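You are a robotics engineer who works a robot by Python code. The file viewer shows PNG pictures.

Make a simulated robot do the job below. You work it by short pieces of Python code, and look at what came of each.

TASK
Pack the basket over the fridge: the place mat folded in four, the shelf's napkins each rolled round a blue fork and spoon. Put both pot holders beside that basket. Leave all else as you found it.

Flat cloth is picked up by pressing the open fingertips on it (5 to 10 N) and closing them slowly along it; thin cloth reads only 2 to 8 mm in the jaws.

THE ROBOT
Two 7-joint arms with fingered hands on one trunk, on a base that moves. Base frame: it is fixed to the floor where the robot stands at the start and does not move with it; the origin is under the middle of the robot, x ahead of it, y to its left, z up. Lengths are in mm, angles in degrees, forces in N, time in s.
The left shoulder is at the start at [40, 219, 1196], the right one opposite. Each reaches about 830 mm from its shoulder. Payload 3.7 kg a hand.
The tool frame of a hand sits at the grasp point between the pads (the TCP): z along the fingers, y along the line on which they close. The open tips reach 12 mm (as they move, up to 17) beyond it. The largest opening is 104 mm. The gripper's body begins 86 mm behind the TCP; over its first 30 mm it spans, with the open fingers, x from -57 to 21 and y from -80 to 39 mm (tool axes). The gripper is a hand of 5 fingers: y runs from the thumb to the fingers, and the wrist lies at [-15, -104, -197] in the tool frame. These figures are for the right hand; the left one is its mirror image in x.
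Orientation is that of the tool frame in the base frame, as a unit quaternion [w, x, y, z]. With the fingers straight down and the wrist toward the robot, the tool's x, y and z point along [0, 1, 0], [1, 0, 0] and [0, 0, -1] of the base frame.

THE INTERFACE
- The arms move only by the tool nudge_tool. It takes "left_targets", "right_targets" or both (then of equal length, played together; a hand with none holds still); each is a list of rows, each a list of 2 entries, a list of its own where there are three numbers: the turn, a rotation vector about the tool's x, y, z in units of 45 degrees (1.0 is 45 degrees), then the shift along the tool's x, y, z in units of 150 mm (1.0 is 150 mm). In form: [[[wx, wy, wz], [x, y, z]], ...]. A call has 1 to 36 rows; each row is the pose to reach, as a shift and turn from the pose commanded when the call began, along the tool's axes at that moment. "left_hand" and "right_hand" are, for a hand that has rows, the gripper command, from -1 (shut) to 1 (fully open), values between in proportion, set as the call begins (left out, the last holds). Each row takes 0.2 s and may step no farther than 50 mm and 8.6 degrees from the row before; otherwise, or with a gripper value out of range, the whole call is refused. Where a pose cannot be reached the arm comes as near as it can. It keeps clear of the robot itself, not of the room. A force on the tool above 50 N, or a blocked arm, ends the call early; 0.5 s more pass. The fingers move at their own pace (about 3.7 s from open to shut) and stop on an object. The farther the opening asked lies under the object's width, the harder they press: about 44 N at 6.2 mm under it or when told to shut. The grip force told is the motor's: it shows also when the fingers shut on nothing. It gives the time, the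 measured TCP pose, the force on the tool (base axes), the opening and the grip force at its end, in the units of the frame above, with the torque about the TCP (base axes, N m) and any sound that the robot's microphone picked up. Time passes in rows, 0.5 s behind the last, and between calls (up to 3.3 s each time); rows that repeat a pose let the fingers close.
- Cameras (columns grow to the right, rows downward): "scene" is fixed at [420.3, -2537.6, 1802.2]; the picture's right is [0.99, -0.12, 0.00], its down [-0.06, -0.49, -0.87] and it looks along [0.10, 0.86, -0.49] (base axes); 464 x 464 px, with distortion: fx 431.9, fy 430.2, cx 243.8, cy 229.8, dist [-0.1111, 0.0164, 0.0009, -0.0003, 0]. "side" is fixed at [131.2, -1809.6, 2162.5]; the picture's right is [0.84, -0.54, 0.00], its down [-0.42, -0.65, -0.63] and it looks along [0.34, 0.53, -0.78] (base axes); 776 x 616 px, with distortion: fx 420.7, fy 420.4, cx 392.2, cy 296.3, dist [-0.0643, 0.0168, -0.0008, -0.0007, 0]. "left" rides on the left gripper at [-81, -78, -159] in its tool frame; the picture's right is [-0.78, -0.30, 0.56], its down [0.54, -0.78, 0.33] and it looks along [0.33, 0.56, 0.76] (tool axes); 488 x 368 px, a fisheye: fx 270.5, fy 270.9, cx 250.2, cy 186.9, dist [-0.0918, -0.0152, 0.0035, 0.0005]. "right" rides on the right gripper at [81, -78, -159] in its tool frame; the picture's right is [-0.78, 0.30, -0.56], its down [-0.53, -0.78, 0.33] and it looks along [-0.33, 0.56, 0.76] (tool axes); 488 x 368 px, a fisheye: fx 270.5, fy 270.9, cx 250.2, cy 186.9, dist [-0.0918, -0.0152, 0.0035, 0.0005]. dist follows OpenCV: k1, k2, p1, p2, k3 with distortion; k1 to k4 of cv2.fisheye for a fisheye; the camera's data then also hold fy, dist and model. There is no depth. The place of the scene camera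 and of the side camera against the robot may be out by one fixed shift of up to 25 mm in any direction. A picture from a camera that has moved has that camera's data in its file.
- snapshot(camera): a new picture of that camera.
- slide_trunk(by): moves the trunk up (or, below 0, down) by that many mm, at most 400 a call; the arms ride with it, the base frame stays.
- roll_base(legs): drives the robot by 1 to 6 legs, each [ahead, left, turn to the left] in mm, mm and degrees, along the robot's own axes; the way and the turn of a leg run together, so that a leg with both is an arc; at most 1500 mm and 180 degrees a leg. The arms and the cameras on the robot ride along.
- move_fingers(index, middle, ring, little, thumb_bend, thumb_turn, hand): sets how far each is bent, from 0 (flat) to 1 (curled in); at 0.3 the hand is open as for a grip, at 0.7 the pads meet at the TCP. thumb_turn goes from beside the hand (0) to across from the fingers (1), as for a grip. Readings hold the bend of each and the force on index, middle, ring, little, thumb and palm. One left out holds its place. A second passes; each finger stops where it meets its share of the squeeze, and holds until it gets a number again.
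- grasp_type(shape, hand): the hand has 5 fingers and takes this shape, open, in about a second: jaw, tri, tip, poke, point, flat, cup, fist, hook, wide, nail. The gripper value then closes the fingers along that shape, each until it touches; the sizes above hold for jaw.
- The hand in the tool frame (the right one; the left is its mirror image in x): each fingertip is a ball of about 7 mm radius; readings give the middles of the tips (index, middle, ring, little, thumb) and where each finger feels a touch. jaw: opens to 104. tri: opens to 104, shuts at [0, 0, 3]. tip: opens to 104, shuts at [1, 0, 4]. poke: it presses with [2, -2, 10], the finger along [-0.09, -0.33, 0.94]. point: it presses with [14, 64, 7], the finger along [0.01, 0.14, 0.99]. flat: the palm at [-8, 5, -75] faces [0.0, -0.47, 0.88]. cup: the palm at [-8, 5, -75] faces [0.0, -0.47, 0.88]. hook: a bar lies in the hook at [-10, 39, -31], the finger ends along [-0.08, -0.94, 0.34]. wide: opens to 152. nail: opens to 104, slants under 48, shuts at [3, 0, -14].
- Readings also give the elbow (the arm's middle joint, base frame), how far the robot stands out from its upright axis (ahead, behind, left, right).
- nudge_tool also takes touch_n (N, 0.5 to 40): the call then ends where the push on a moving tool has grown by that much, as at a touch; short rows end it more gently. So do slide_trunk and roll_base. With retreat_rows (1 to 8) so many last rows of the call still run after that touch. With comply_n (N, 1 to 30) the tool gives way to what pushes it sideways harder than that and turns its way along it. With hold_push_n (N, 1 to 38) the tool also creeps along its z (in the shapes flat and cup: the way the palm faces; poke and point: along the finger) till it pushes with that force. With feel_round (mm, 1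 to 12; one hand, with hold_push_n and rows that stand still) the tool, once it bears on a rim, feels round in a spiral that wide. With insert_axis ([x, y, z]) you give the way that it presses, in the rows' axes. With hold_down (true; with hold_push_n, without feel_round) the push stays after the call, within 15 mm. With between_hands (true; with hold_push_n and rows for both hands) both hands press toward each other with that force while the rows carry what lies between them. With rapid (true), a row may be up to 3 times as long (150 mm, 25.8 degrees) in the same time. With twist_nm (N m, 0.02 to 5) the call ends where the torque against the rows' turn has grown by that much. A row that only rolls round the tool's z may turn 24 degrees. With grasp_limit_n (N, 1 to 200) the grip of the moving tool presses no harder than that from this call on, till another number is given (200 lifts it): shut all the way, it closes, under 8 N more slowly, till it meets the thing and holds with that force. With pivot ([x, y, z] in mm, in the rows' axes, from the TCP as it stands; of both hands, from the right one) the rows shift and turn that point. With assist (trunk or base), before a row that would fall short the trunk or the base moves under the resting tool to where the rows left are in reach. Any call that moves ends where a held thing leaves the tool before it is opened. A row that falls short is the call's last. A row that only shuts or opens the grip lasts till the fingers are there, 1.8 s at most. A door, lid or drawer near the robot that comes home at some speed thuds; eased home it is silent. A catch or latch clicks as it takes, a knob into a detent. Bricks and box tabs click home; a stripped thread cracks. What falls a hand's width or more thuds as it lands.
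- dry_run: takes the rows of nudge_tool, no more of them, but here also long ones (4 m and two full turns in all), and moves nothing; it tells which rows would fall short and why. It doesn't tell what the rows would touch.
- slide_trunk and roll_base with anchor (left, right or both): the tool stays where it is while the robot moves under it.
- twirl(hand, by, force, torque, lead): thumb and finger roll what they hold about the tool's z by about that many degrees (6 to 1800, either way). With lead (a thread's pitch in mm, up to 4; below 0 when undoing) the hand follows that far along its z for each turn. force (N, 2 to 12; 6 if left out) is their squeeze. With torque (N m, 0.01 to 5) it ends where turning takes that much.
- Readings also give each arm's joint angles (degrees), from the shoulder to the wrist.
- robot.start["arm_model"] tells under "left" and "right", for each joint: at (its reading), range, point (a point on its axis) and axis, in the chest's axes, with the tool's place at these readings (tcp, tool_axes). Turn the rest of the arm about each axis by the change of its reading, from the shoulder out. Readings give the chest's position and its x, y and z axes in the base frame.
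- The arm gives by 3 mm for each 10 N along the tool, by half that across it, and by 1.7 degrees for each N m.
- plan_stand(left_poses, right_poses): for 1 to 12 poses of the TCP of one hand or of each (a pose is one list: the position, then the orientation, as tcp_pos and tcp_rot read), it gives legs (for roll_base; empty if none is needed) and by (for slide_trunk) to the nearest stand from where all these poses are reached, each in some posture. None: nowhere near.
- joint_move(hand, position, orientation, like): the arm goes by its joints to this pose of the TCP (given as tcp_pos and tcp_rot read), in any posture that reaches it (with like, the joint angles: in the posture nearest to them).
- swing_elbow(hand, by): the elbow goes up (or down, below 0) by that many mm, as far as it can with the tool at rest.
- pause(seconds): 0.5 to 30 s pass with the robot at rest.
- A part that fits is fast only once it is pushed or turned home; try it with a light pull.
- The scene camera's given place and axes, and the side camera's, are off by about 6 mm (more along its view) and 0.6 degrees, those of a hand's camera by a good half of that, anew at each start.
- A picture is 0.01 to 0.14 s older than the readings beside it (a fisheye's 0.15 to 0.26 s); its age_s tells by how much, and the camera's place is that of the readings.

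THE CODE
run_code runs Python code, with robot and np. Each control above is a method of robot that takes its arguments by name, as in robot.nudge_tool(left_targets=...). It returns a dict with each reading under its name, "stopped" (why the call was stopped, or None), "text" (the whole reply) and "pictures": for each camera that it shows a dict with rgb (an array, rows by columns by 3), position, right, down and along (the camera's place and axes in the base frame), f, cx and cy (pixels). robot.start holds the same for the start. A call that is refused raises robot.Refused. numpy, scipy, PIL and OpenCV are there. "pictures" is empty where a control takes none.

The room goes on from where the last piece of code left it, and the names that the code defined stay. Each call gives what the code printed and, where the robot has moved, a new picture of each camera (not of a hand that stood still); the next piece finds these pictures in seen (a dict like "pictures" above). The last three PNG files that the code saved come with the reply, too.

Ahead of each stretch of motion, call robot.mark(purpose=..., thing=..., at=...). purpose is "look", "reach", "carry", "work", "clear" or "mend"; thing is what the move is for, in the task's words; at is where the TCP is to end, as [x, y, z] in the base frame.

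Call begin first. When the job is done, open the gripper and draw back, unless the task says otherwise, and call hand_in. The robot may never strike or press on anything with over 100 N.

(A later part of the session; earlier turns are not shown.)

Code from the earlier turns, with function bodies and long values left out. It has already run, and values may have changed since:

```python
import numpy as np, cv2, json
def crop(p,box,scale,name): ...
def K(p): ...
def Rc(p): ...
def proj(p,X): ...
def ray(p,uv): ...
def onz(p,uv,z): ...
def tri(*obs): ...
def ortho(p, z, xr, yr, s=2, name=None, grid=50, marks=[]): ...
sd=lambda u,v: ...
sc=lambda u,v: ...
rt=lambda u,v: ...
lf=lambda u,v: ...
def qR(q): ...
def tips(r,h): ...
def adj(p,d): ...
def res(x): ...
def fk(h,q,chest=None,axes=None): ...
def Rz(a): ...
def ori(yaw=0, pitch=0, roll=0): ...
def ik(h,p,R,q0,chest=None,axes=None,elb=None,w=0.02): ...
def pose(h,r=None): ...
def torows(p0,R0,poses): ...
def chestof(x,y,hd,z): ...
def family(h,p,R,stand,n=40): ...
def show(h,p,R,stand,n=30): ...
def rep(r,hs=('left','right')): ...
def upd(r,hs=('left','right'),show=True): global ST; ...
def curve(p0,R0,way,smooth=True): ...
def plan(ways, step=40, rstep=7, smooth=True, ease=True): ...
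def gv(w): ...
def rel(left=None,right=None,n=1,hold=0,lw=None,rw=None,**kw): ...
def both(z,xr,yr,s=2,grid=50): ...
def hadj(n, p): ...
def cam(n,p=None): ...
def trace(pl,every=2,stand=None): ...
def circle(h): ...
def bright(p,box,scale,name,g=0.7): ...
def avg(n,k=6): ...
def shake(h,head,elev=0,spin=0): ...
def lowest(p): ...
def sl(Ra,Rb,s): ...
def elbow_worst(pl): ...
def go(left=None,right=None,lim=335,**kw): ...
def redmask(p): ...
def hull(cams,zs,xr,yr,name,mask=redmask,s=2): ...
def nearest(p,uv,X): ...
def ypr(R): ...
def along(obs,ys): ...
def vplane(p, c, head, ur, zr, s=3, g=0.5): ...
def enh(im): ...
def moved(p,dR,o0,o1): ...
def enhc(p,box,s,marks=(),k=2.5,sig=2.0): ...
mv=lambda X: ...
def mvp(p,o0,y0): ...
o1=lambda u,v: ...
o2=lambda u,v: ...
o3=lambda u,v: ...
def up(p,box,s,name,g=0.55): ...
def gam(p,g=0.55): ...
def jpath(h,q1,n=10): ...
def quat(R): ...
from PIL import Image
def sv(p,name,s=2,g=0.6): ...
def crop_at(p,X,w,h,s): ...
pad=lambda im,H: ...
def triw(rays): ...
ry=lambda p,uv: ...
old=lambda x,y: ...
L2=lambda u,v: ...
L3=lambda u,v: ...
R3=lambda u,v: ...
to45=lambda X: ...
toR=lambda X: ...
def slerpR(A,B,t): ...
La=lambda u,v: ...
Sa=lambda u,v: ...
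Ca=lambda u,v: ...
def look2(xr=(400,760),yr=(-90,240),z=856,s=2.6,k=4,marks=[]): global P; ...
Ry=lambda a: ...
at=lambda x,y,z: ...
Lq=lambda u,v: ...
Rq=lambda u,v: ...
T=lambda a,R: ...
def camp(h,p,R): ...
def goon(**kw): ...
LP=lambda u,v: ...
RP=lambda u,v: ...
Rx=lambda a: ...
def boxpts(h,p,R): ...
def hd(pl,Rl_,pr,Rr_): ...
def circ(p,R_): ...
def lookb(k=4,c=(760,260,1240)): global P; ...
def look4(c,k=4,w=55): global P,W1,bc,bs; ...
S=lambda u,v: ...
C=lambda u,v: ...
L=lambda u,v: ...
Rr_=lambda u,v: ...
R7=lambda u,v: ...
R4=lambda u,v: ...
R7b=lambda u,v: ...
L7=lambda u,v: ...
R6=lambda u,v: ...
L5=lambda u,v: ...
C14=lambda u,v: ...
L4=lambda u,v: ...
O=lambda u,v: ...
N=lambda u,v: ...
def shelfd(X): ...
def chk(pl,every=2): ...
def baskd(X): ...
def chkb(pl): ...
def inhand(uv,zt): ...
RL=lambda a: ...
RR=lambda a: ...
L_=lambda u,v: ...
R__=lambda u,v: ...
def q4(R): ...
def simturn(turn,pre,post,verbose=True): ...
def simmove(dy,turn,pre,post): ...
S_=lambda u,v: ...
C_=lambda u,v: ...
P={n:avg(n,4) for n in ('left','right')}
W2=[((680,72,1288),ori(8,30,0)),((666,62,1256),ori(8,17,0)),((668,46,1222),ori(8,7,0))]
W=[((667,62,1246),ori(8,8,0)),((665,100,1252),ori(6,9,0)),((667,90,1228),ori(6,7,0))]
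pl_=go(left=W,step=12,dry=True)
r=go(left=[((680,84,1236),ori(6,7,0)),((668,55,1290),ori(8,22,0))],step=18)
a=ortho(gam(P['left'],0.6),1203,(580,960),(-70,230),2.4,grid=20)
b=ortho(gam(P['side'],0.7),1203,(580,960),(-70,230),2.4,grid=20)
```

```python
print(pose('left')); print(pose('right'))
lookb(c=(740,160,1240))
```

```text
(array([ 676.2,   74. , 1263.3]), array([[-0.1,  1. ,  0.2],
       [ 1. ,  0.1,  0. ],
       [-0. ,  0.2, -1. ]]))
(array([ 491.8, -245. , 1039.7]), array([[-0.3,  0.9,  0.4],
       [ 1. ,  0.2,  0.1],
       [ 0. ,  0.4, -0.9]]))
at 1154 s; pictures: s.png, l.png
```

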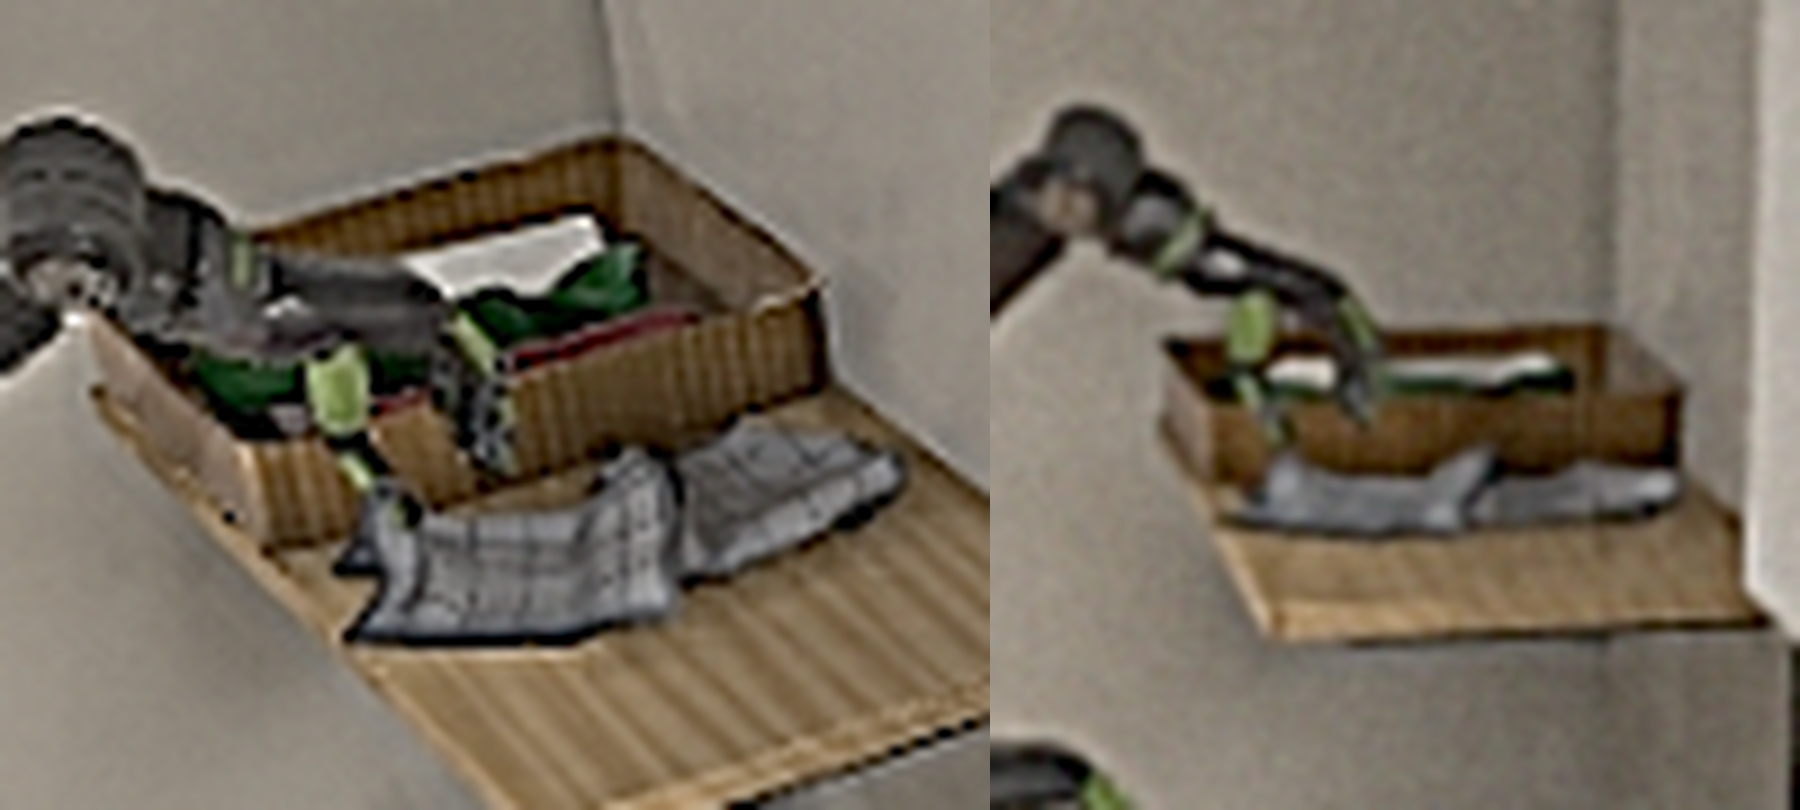

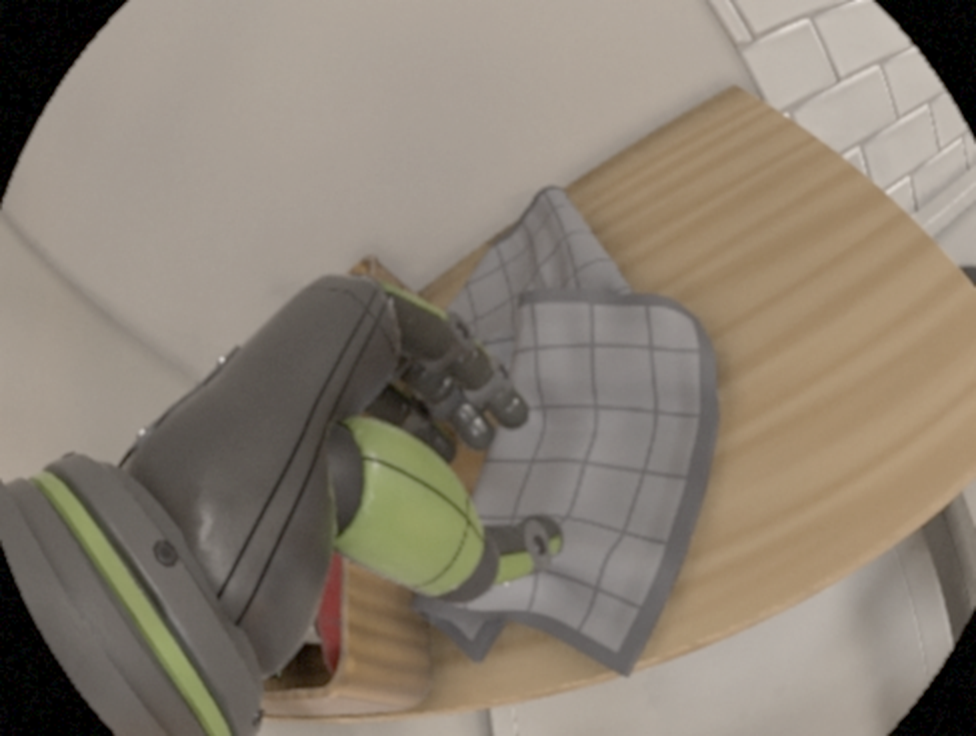

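```python
L=[((660,50,1300),ori(8,22,0)),((560,45,1370),ori(8,33,0))]
print(elbow_worst(plan({'left':L},40,7)))
print(go(left=L,dry=True))
sv(avg('side',4),'side.png',2,0.8); sv(avg('scene',4),'scene.png',2,0.8)
```

```text
273.32047334084695
6 rows: every row is in reach
{'left': [(array([ 672.1,   63.5, 1276.4]), array([[-0.1,  0.9,  0.3],
       [ 1. ,  0.1,  0. ],
       [-0. ,  0.3, -1. ]])), (array([ 658.2,   49.7, 1302.6]), array([[-0.1,  0.9,  0.4],
       [ 1. ,  0.1,  0.1],
       [ 0. ,  0.4, -0.9]])), (array([ 634.8,   47. , 1327.9]), array([[-0.1,  0.9,  0.4],
       [ 1. ,  0.1,  0.1],
       [ 0. ,  0.4, -0.9]])), (array([ 606.8,   45.6, 1348. ]), array([[-0.1,  0.9,  0.5],
       [ 1. ,  0.1,  0.1],
       [ 0. ,  0.5, -0.9]])), (array([ 576.1,   45.1, 1363.7]), array([[-0.1,  0.8,  0.5],
       [ 1. ,  0.1,  0.1],
       [ 0. ,  0.5, -0.9]])), (array([ 560.,   45., 1370.]), array([[-0.1,  0.8,  0.5],
       [ 1. ,  0.1,  0.1],
       [-0. ,  0.5, -0.8]]))]}
at 1154 s; pictures: scene, side, side.png, scene.png
```

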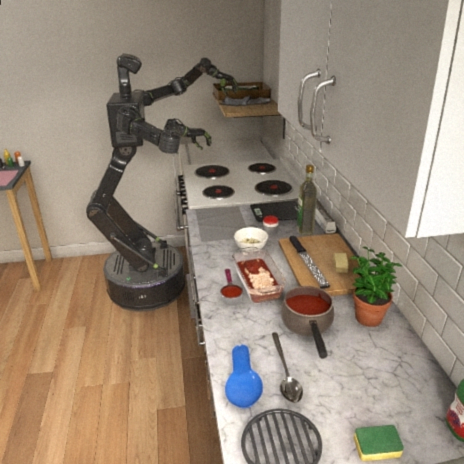

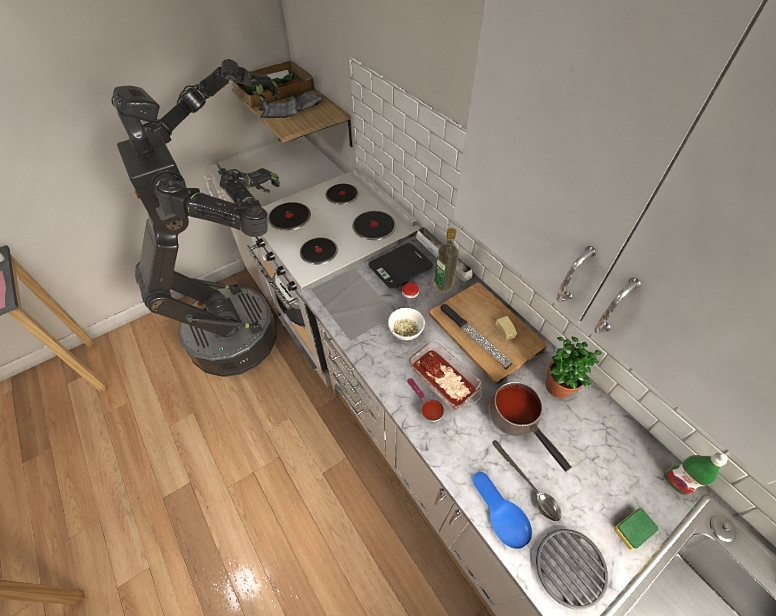

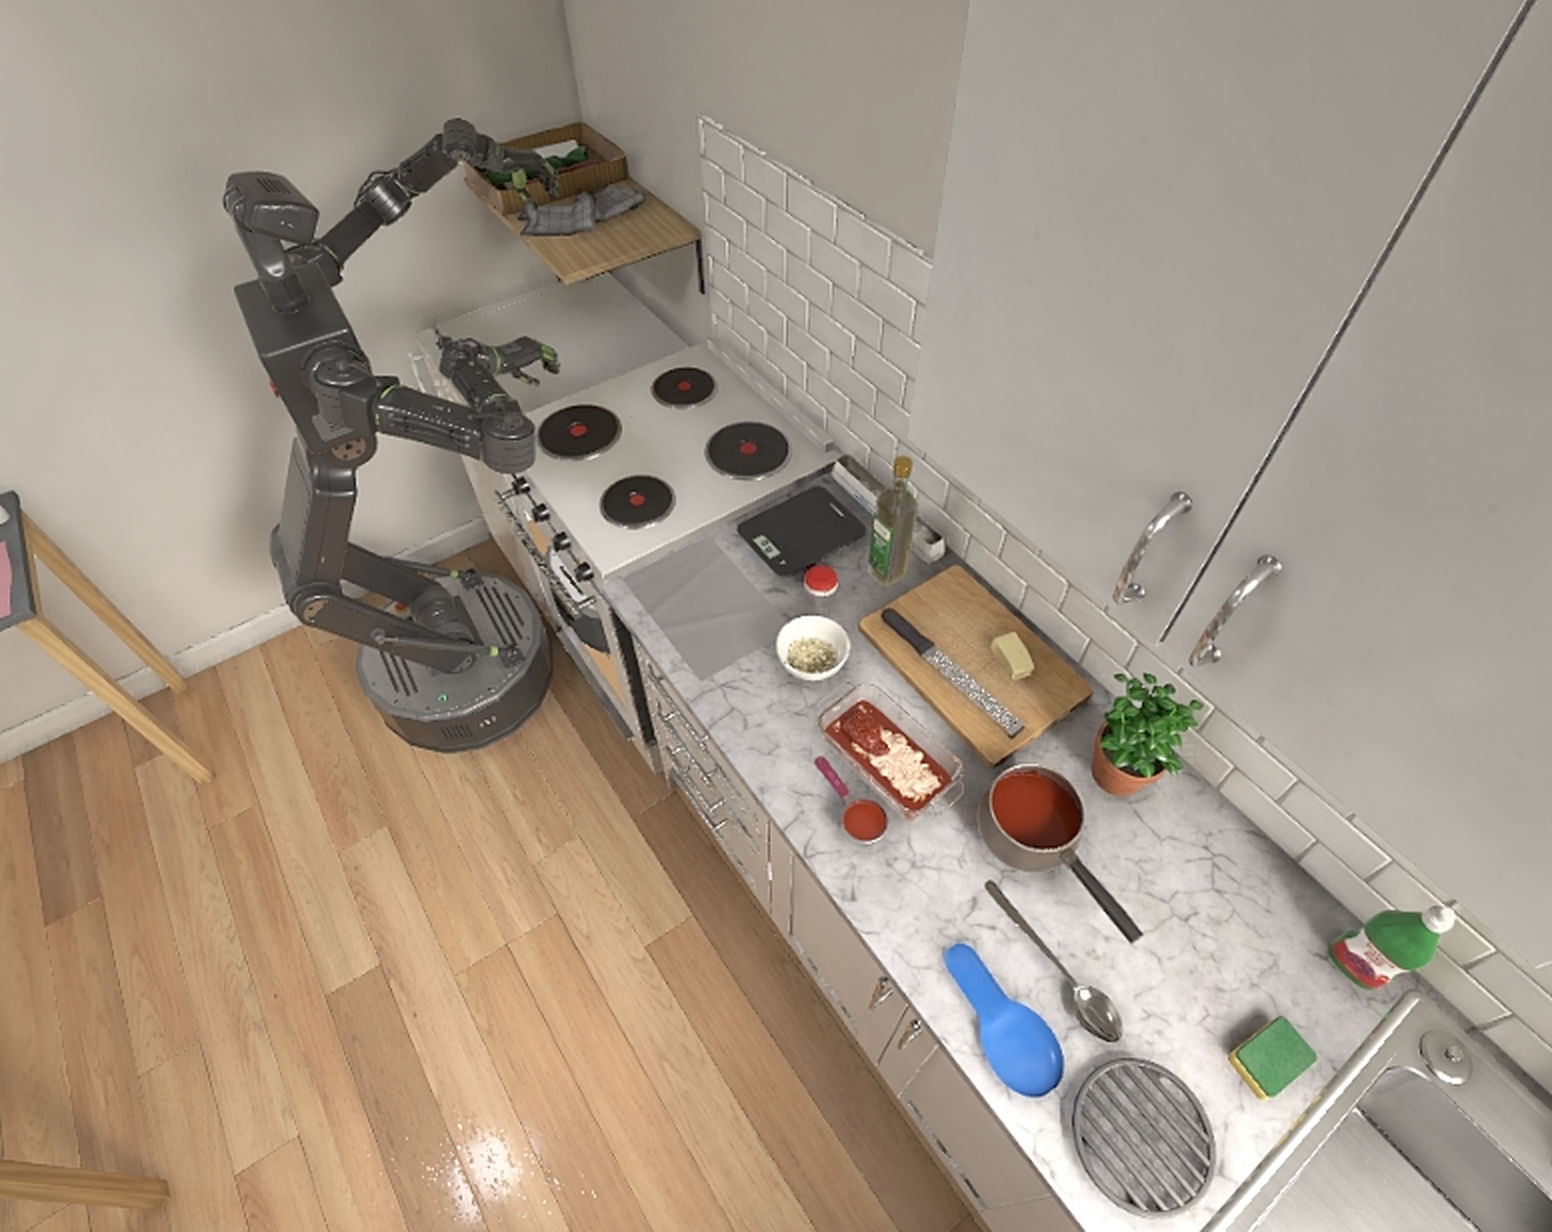

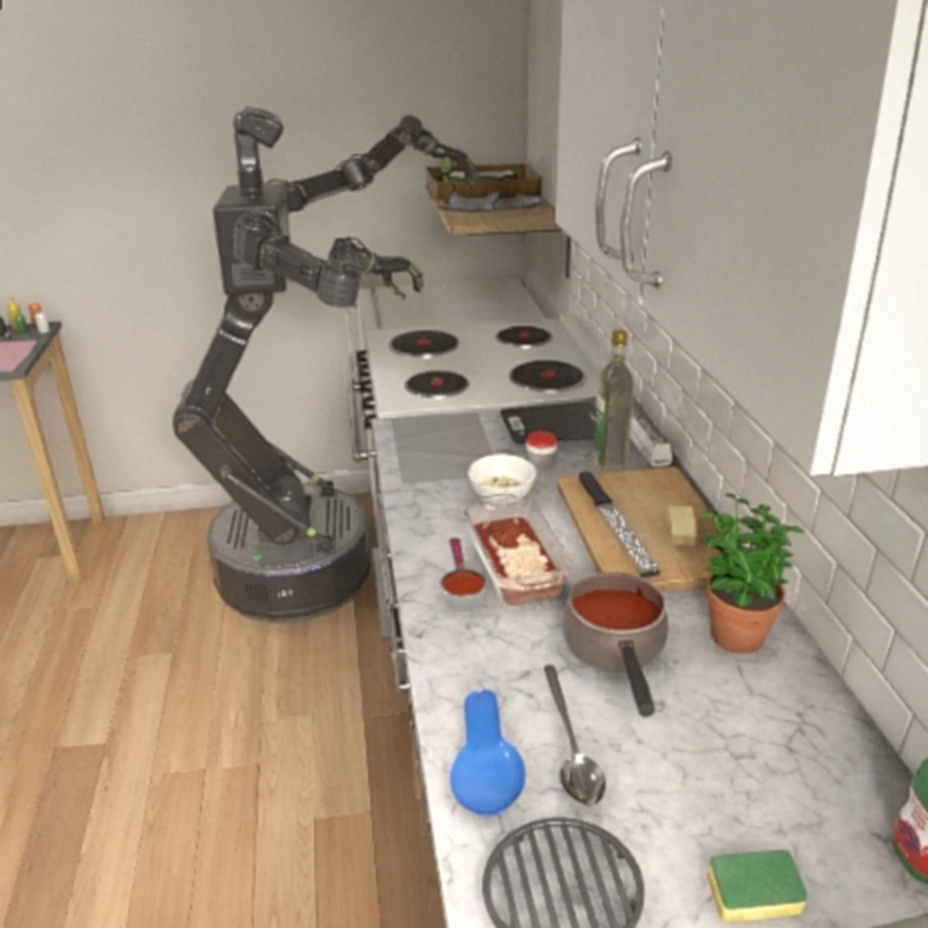

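```python
robot.mark(purpose='clear',thing='pot holders beside the basket',at=[560,45,1370])
pr,Rr=pose('right')
Rw=[(pr+np.array([-25,-10,15]),Rr)]
go(left=L,right=Rw,dry=True)
r=go(left=L,right=Rw,lw=100,rw=100,step=25,rstep=5)
print(r['stopped']); print(r['text'][:1500])
lookb(c=(740,160,1240))
```

```text
Traceback (most recent call last):
  File "code437", line 4, in <module>
    go(left=L,right=Rw,dry=True)
    ~~^^^^^^^^^^^^^^^^^^^^^^^^^^
  File "code66", line 19, in go
    return _go(left=left,right=right,**kw)
  File "code7", line 46, in go
    pl=plan(ways,step,rstep,smooth,ease); rows={h:torows(*pose(h),v+[v[-1]]*hold) for h,v in pl.items()}
  File "code7", line 26, in plan
    seg=np.max([np.maximum(np.linalg.norm(np.diff(P_,axis=0),axis=1)/step,np.degrees((R_[1:]*R_[:-1].inv()).magnitude())/rstep) for P_,R_ in cv.values()],axis=0)
ValueError: setting an array element with a sequence. The requested array has an inhomogeneous shape after 1 dimensions. The detected shape was (2,) + inhomogeneous part.
at 1154 s; pictures: none, as the robot has not moved
```

```python
robot.mark(purpose='clear',thing='pot holders beside the basket',at=[560,45,1370])
pr,Rr=pose('right')
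Rw=[(pr+np.array([-8,-3,5]),Rr),(pr+np.array([-25,-10,15]),Rr)]
d=go(left=L,right=Rw,step=20,rstep=4,dry=True)
r=go(left=L,right=Rw,lw=100,rw=100,step=20,rstep=4)
print(r['stopped']); print(r['text'][:1500])
lookb(c=(740,160,1240))
```

```text
10 rows: right hand would fall short: row 3, 4, 5, 6, 7, 8, 9, 10 (row 3: joint 4 at its end (1 is at the shoulder); short by 6.0 mm and 0.0 degrees; the last pose is in reach with the trunk moved by -150.0 mm; with assist the robot looks for a place from which the rows are in reach)
left fingertips at the last pose, as now bent (base frame): [[583.0, 43.0, 1380.0], [581.0, 59.0, 1380.0], [577.0, 76.0, 1384.0], [570.0, 89.0, 1395.0], [539.0, 43.0, 1353.0]]
right fingertips at the last pose, as now bent (base frame): [[484.0, -244.0, 1060.0], [489.0, -260.0, 1060.0], [491.0, -277.0, 1063.0], [492.0, -292.0, 1075.0], [449.0, -259.0, 1043.0]]
t 1154.8 stopped: None
  left [ 659.9   50.5 1299.8] ypr [ 8.1 22.1 -0.1] F [-0.4, -0.8, 0.8] w 97.6 g 0.1 ff [0.0, 0.1, 0.0, 0.0, 0.1, 0.0] 
      q [ 99.  38. -61.  95.  48. -93.  52.] elb [359.1, 248.8, 1279.8]
  right [ 488.5 -246.1 1042.5] ypr [15.3 25.2  0.2] F [-0.2, 0.0, 0.0] w 97.3 g 0.1 ff [0.1, 0.0, 0.1, 0.0, 0.1, 0.1] 
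      q [ 77.  51. -90. 144.  15. -80.  84.] elb [317.8, -602.0, 1180.1]
  base [63.0, -150.9, 0.3] chest z 1227.4 ['right hand out of reach, approached as far as the arm can: row 3 (row 3: joint 4 at its end (1 is at the shoulder); short by 6.0 mm and 0.0 degrees)', "left joints allow a turn about the tool's z of: [120.0, -110.0]", "right joints allow a turn about the tool's z of: [70.0, -60.0]", 'stops so far: 1']
None
time_s: 1154.8
left_tcp_pos: [659.9, 50.5, 1299.8]
left_tcp_rot: [0.126, 0.643, 0.741, 0.144]
left_contact_force: [-0.4, -0.8, 0.8]
left_moment: [0.04, 0.07, 0.06]
left_width: 97.6
left_grasp_force: 0.1
left_shape: jaw
left_bend: [0.31, 0.32, 0.32, 0.31, 0.33, 0.97]
left_finger forces: [0.0, 0.1, 0.0, 0.0, 0.1, 0.0]
left_fingertips: [[-5.9, 56.9, 2.5], [11.8, 56.3, 3.4], [27.9, 57.1, 0.0], [42.8, 56.1, -18.3], [-0.3, -57.9, 2.5]]
left_joint angles: [99.2, 37.5, -60.8, 95.4, 48.0, -92.9, 52.4]
left_elbow: [359.1, 248.8, 1279.8]
right_tcp_pos: [488.5, -246.1, 1042.5]
right_tcp_rot: [0.131, 0.592, 0.776, 0.174]
right_contact_force: [-0.2, 0.0, 0.0]
right_moment: [0.0, -0.02, 0.01]
right_width: 97.3
right_grasp_force: 0.1
right_shape: jaw
right_bend: [0.31, 0.32, 0.32, 0.35, 0.33, 0.98]
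right_finger forces: [0.1, 0.0, 0.1, 0.0, 0.1, 0.1]
right_fingertips: [[6.3, 57.1, 3.6], [-11.2, 56.7, 3.8], [-28.1, 56.7, -0.7], [-43.3, 52.7, -16.4], [-0.4, -56.9, 2.6]]
right_joint angles: [77.1, 50.7, -90.3, 144.2, 15.2, -80.1, 84.2]
right_elbow: [317.8, -602.0, 1180.1]
right hand out of reach, approached as far as the arm can: row 3 (row 3: joint 4 at its end (1 is at the shoulder); short by 6.0 mm and 0.0 degrees)
left joints allow a turn about the tool's z of: [120.0, -110.0]
right joints allow a turn about the tool's z of: [70.0, -60.0]
trunk travel left (down, up): [-465.0, 6.0]
robot x, y, heading: [63.0, -150.9, 0.3]
stands out: [660.0, 290.0, 480.0, 520.0]
chest position: [67.1, -151.5
at 1155 s; pictures: scene, right, left, side, s.png, l.png
```

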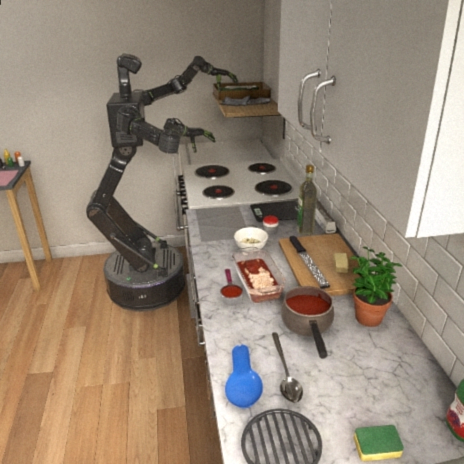

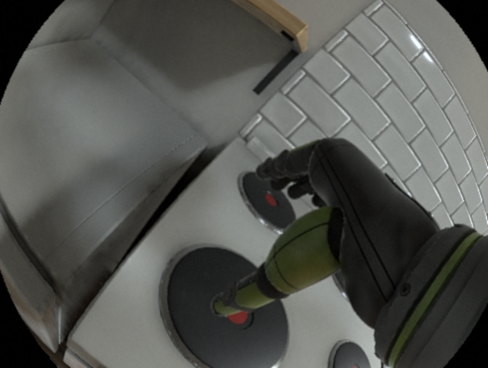

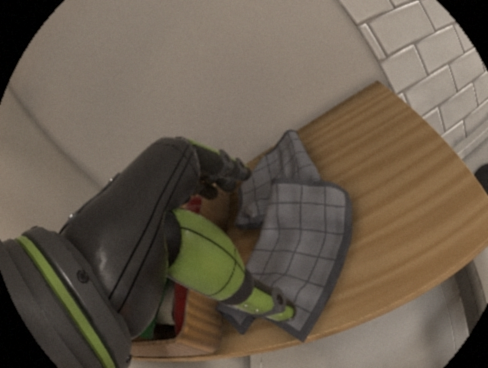

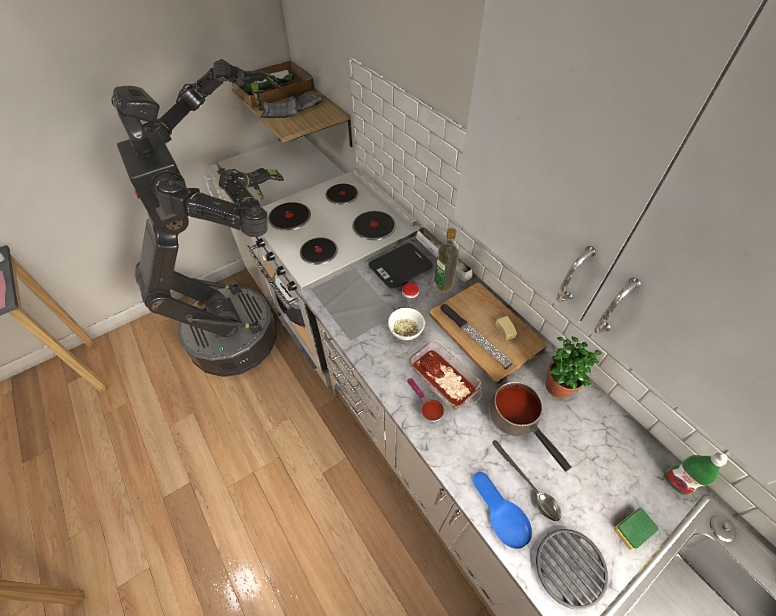

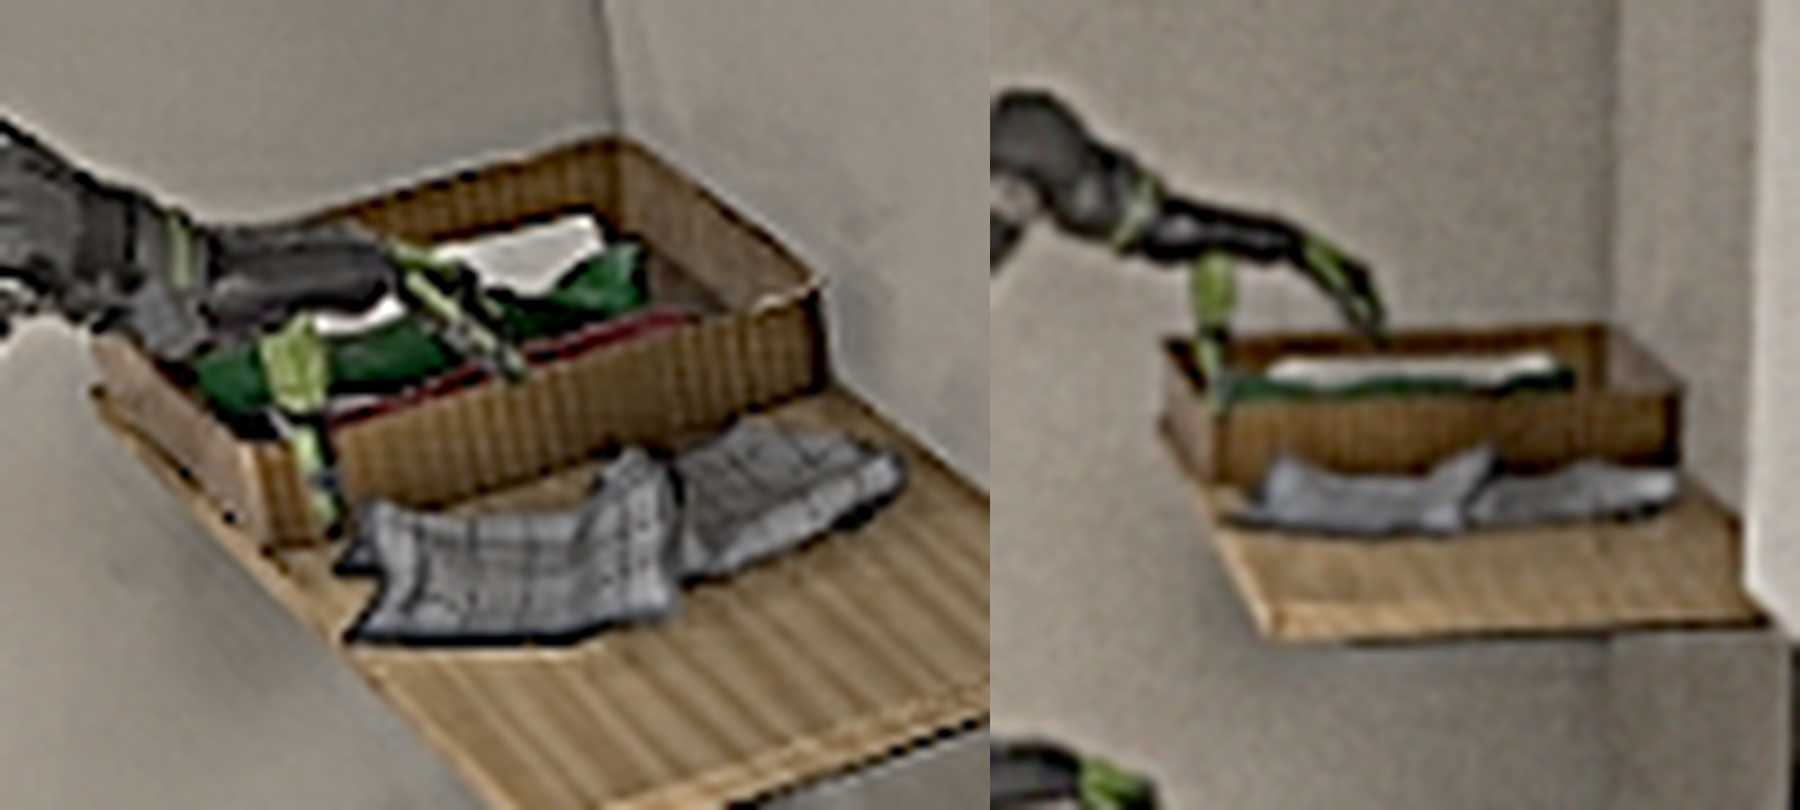

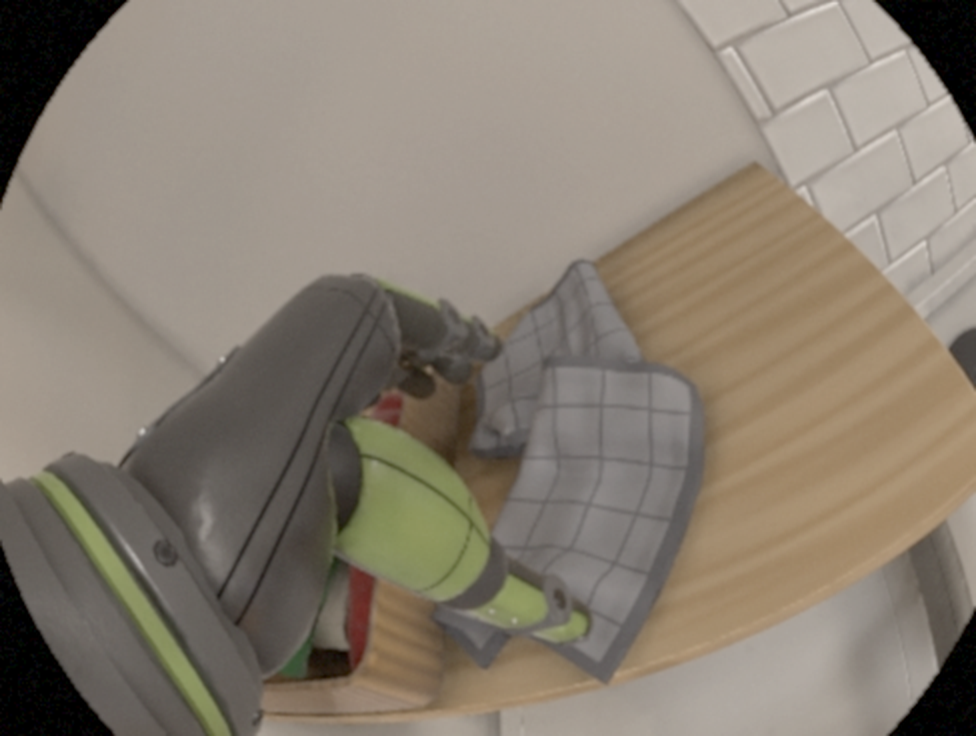

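```python
robot.mark(purpose='clear',thing='pot holders beside the basket',at=[550,45,1372])
L=[((610,46,1345),ori(8,29,0)),((550,45,1372),ori(8,34,0))]
print(elbow_worst(plan({'left':L},30,5)))
pl=plan({'left':L},30,5)
d=robot.dry_run(left_targets=torows(*pose('left'),pl['left'])); print(d['text'][:300])
if d['text'].startswith('every'):
    r=go(left=L,step=30,rstep=5)
lookb(c=(740,200,1240))
```

```text
276.012902631969
every row is in reach
left fingertips at the last pose, as now bent (base frame): [[599.0, 46.0, 1401.0], [597.0, 62.0, 1401.0], [593.0, 79.0, 1405.0], [579.0, 92.0, 1418.0], [503.0, 38.0, 1338.0]]
t 1156.5 stopped: None
  left [ 550.1   44.7 1372.5] ypr [ 8.  33.9  0. ] F [-0.2, -0.1, 0.6] w 97.6 g 0.2 ff [0.0, 0.1, 0.0, 0.0, 0.0, 0.1] 
      q [ 107.   43.  -55.  117.   50. -106.   60.] elb [331.0, 273.2, 1311.0]
  base [63.0, -150.9, 0.3] chest z 1227.5 ["left joints allow a turn about the tool's z of: [210.0, -130.0]", 'stops so far: 1']
at 1157 s; pictures: scene, left, side, s.png, l.png
```

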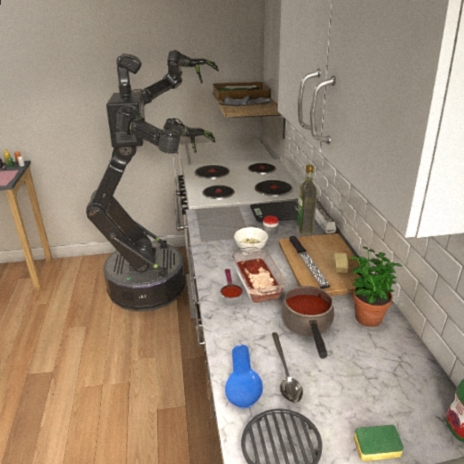

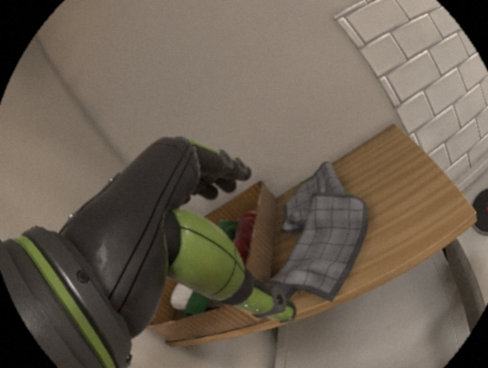

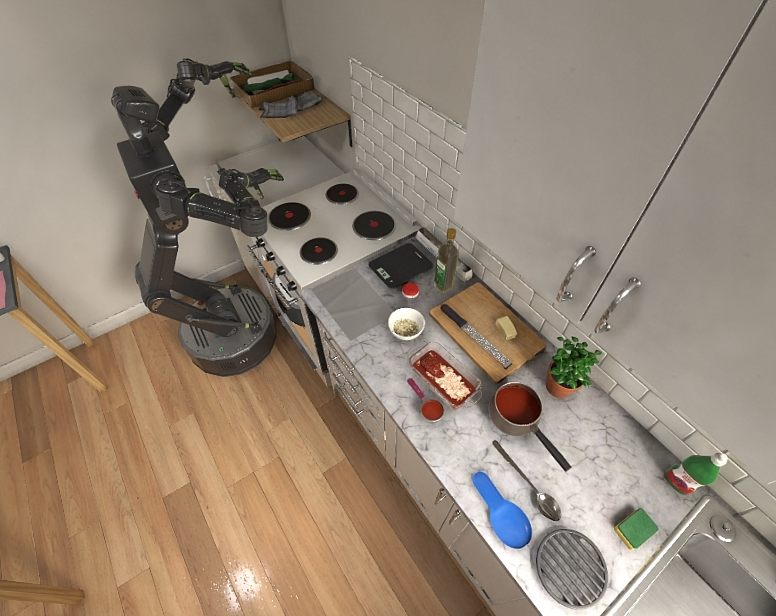

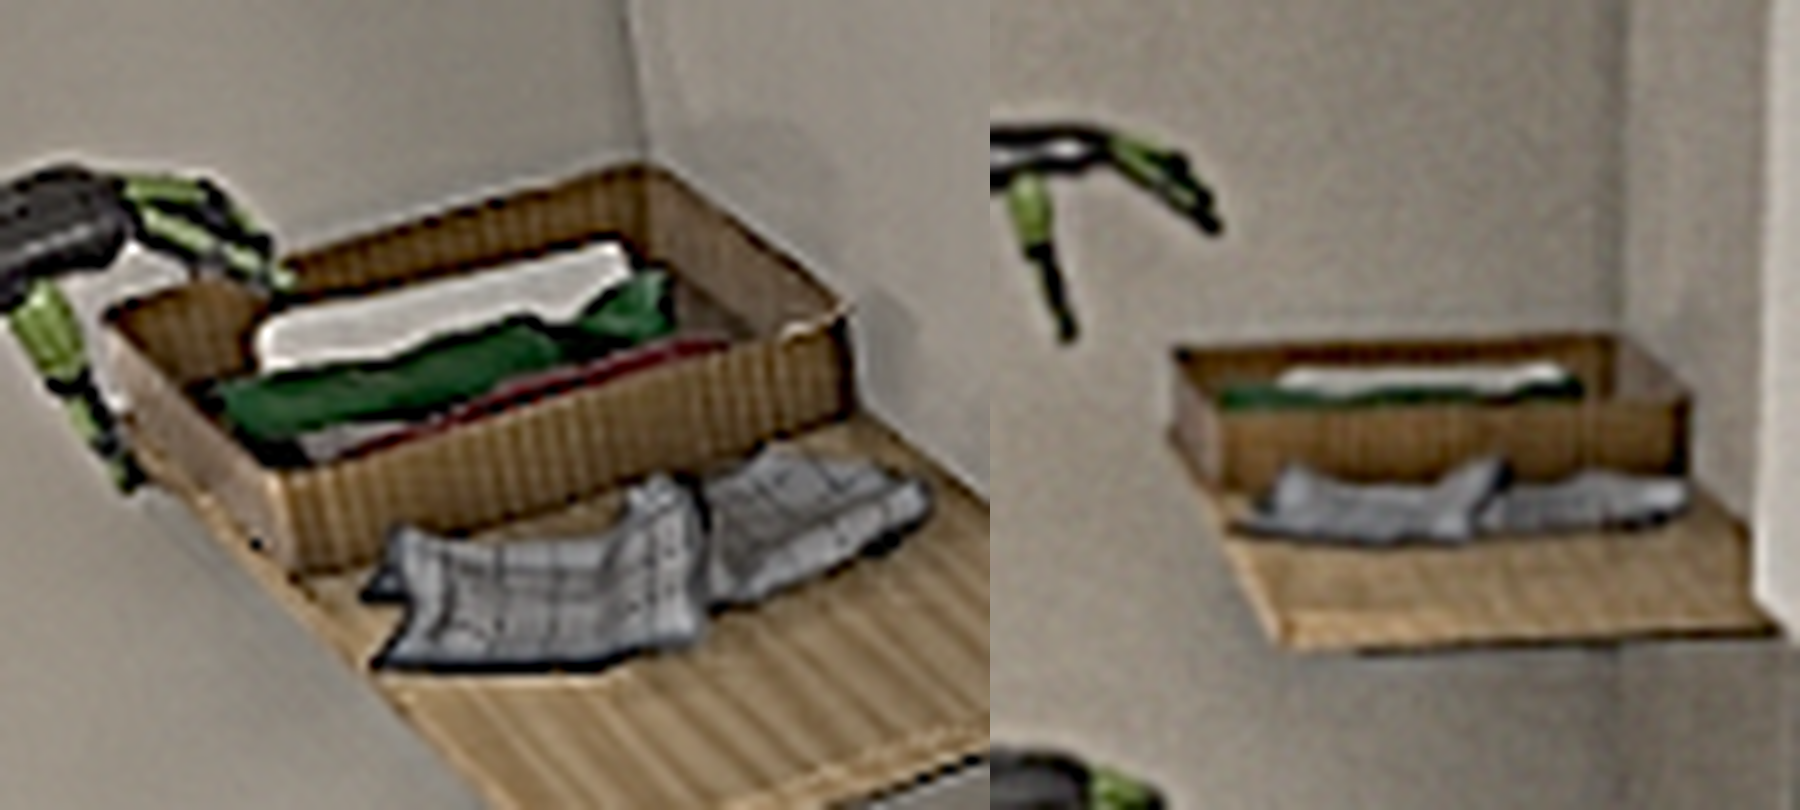

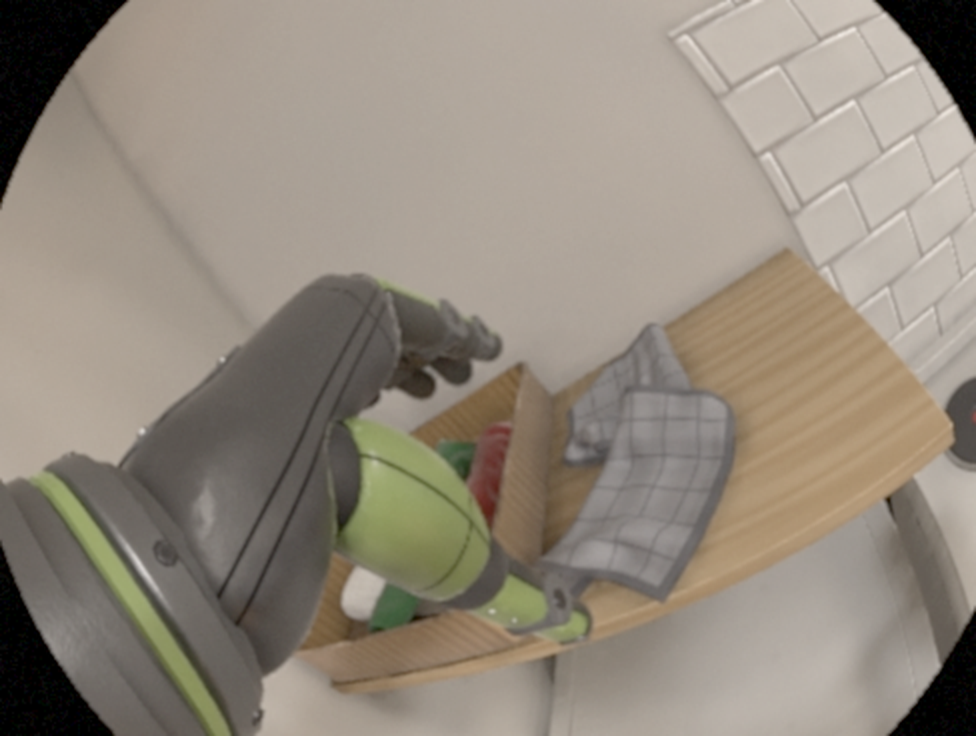

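```python
s0=robot.start['pictures']['side']['rgb']; s1=avg('side',4)['rgb'] if isinstance(avg('side',1),dict) else avg('side',4)
c0=robot.start['pictures']['scene']['rgb']; c1=avg('scene',4)['rgb']
s1=np.clip(s1,0,255).astype(np.uint8); c1=np.clip(c1,0,255).astype(np.uint8)
import cv2
Image.fromarray(np.hstack([s0,s1])).save('cmp_side.png')
Image.fromarray(cv2.resize(np.hstack([c0,c1]),None,fx=1.8,fy=1.8,interpolation=cv2.INTER_CUBIC)).save('cmp_scene.png')
Image.fromarray(cv2.resize(np.hstack([s0[40:340,180:480],s1[40:340,180:480]]),None,fx=3,fy=3,interpolation=cv2.INTER_CUBIC)).save('cmp_zoom.png')
```

```text
at 1157 s; pictures: cmp_side.png, cmp_scene.png, cmp_zoom.png
```

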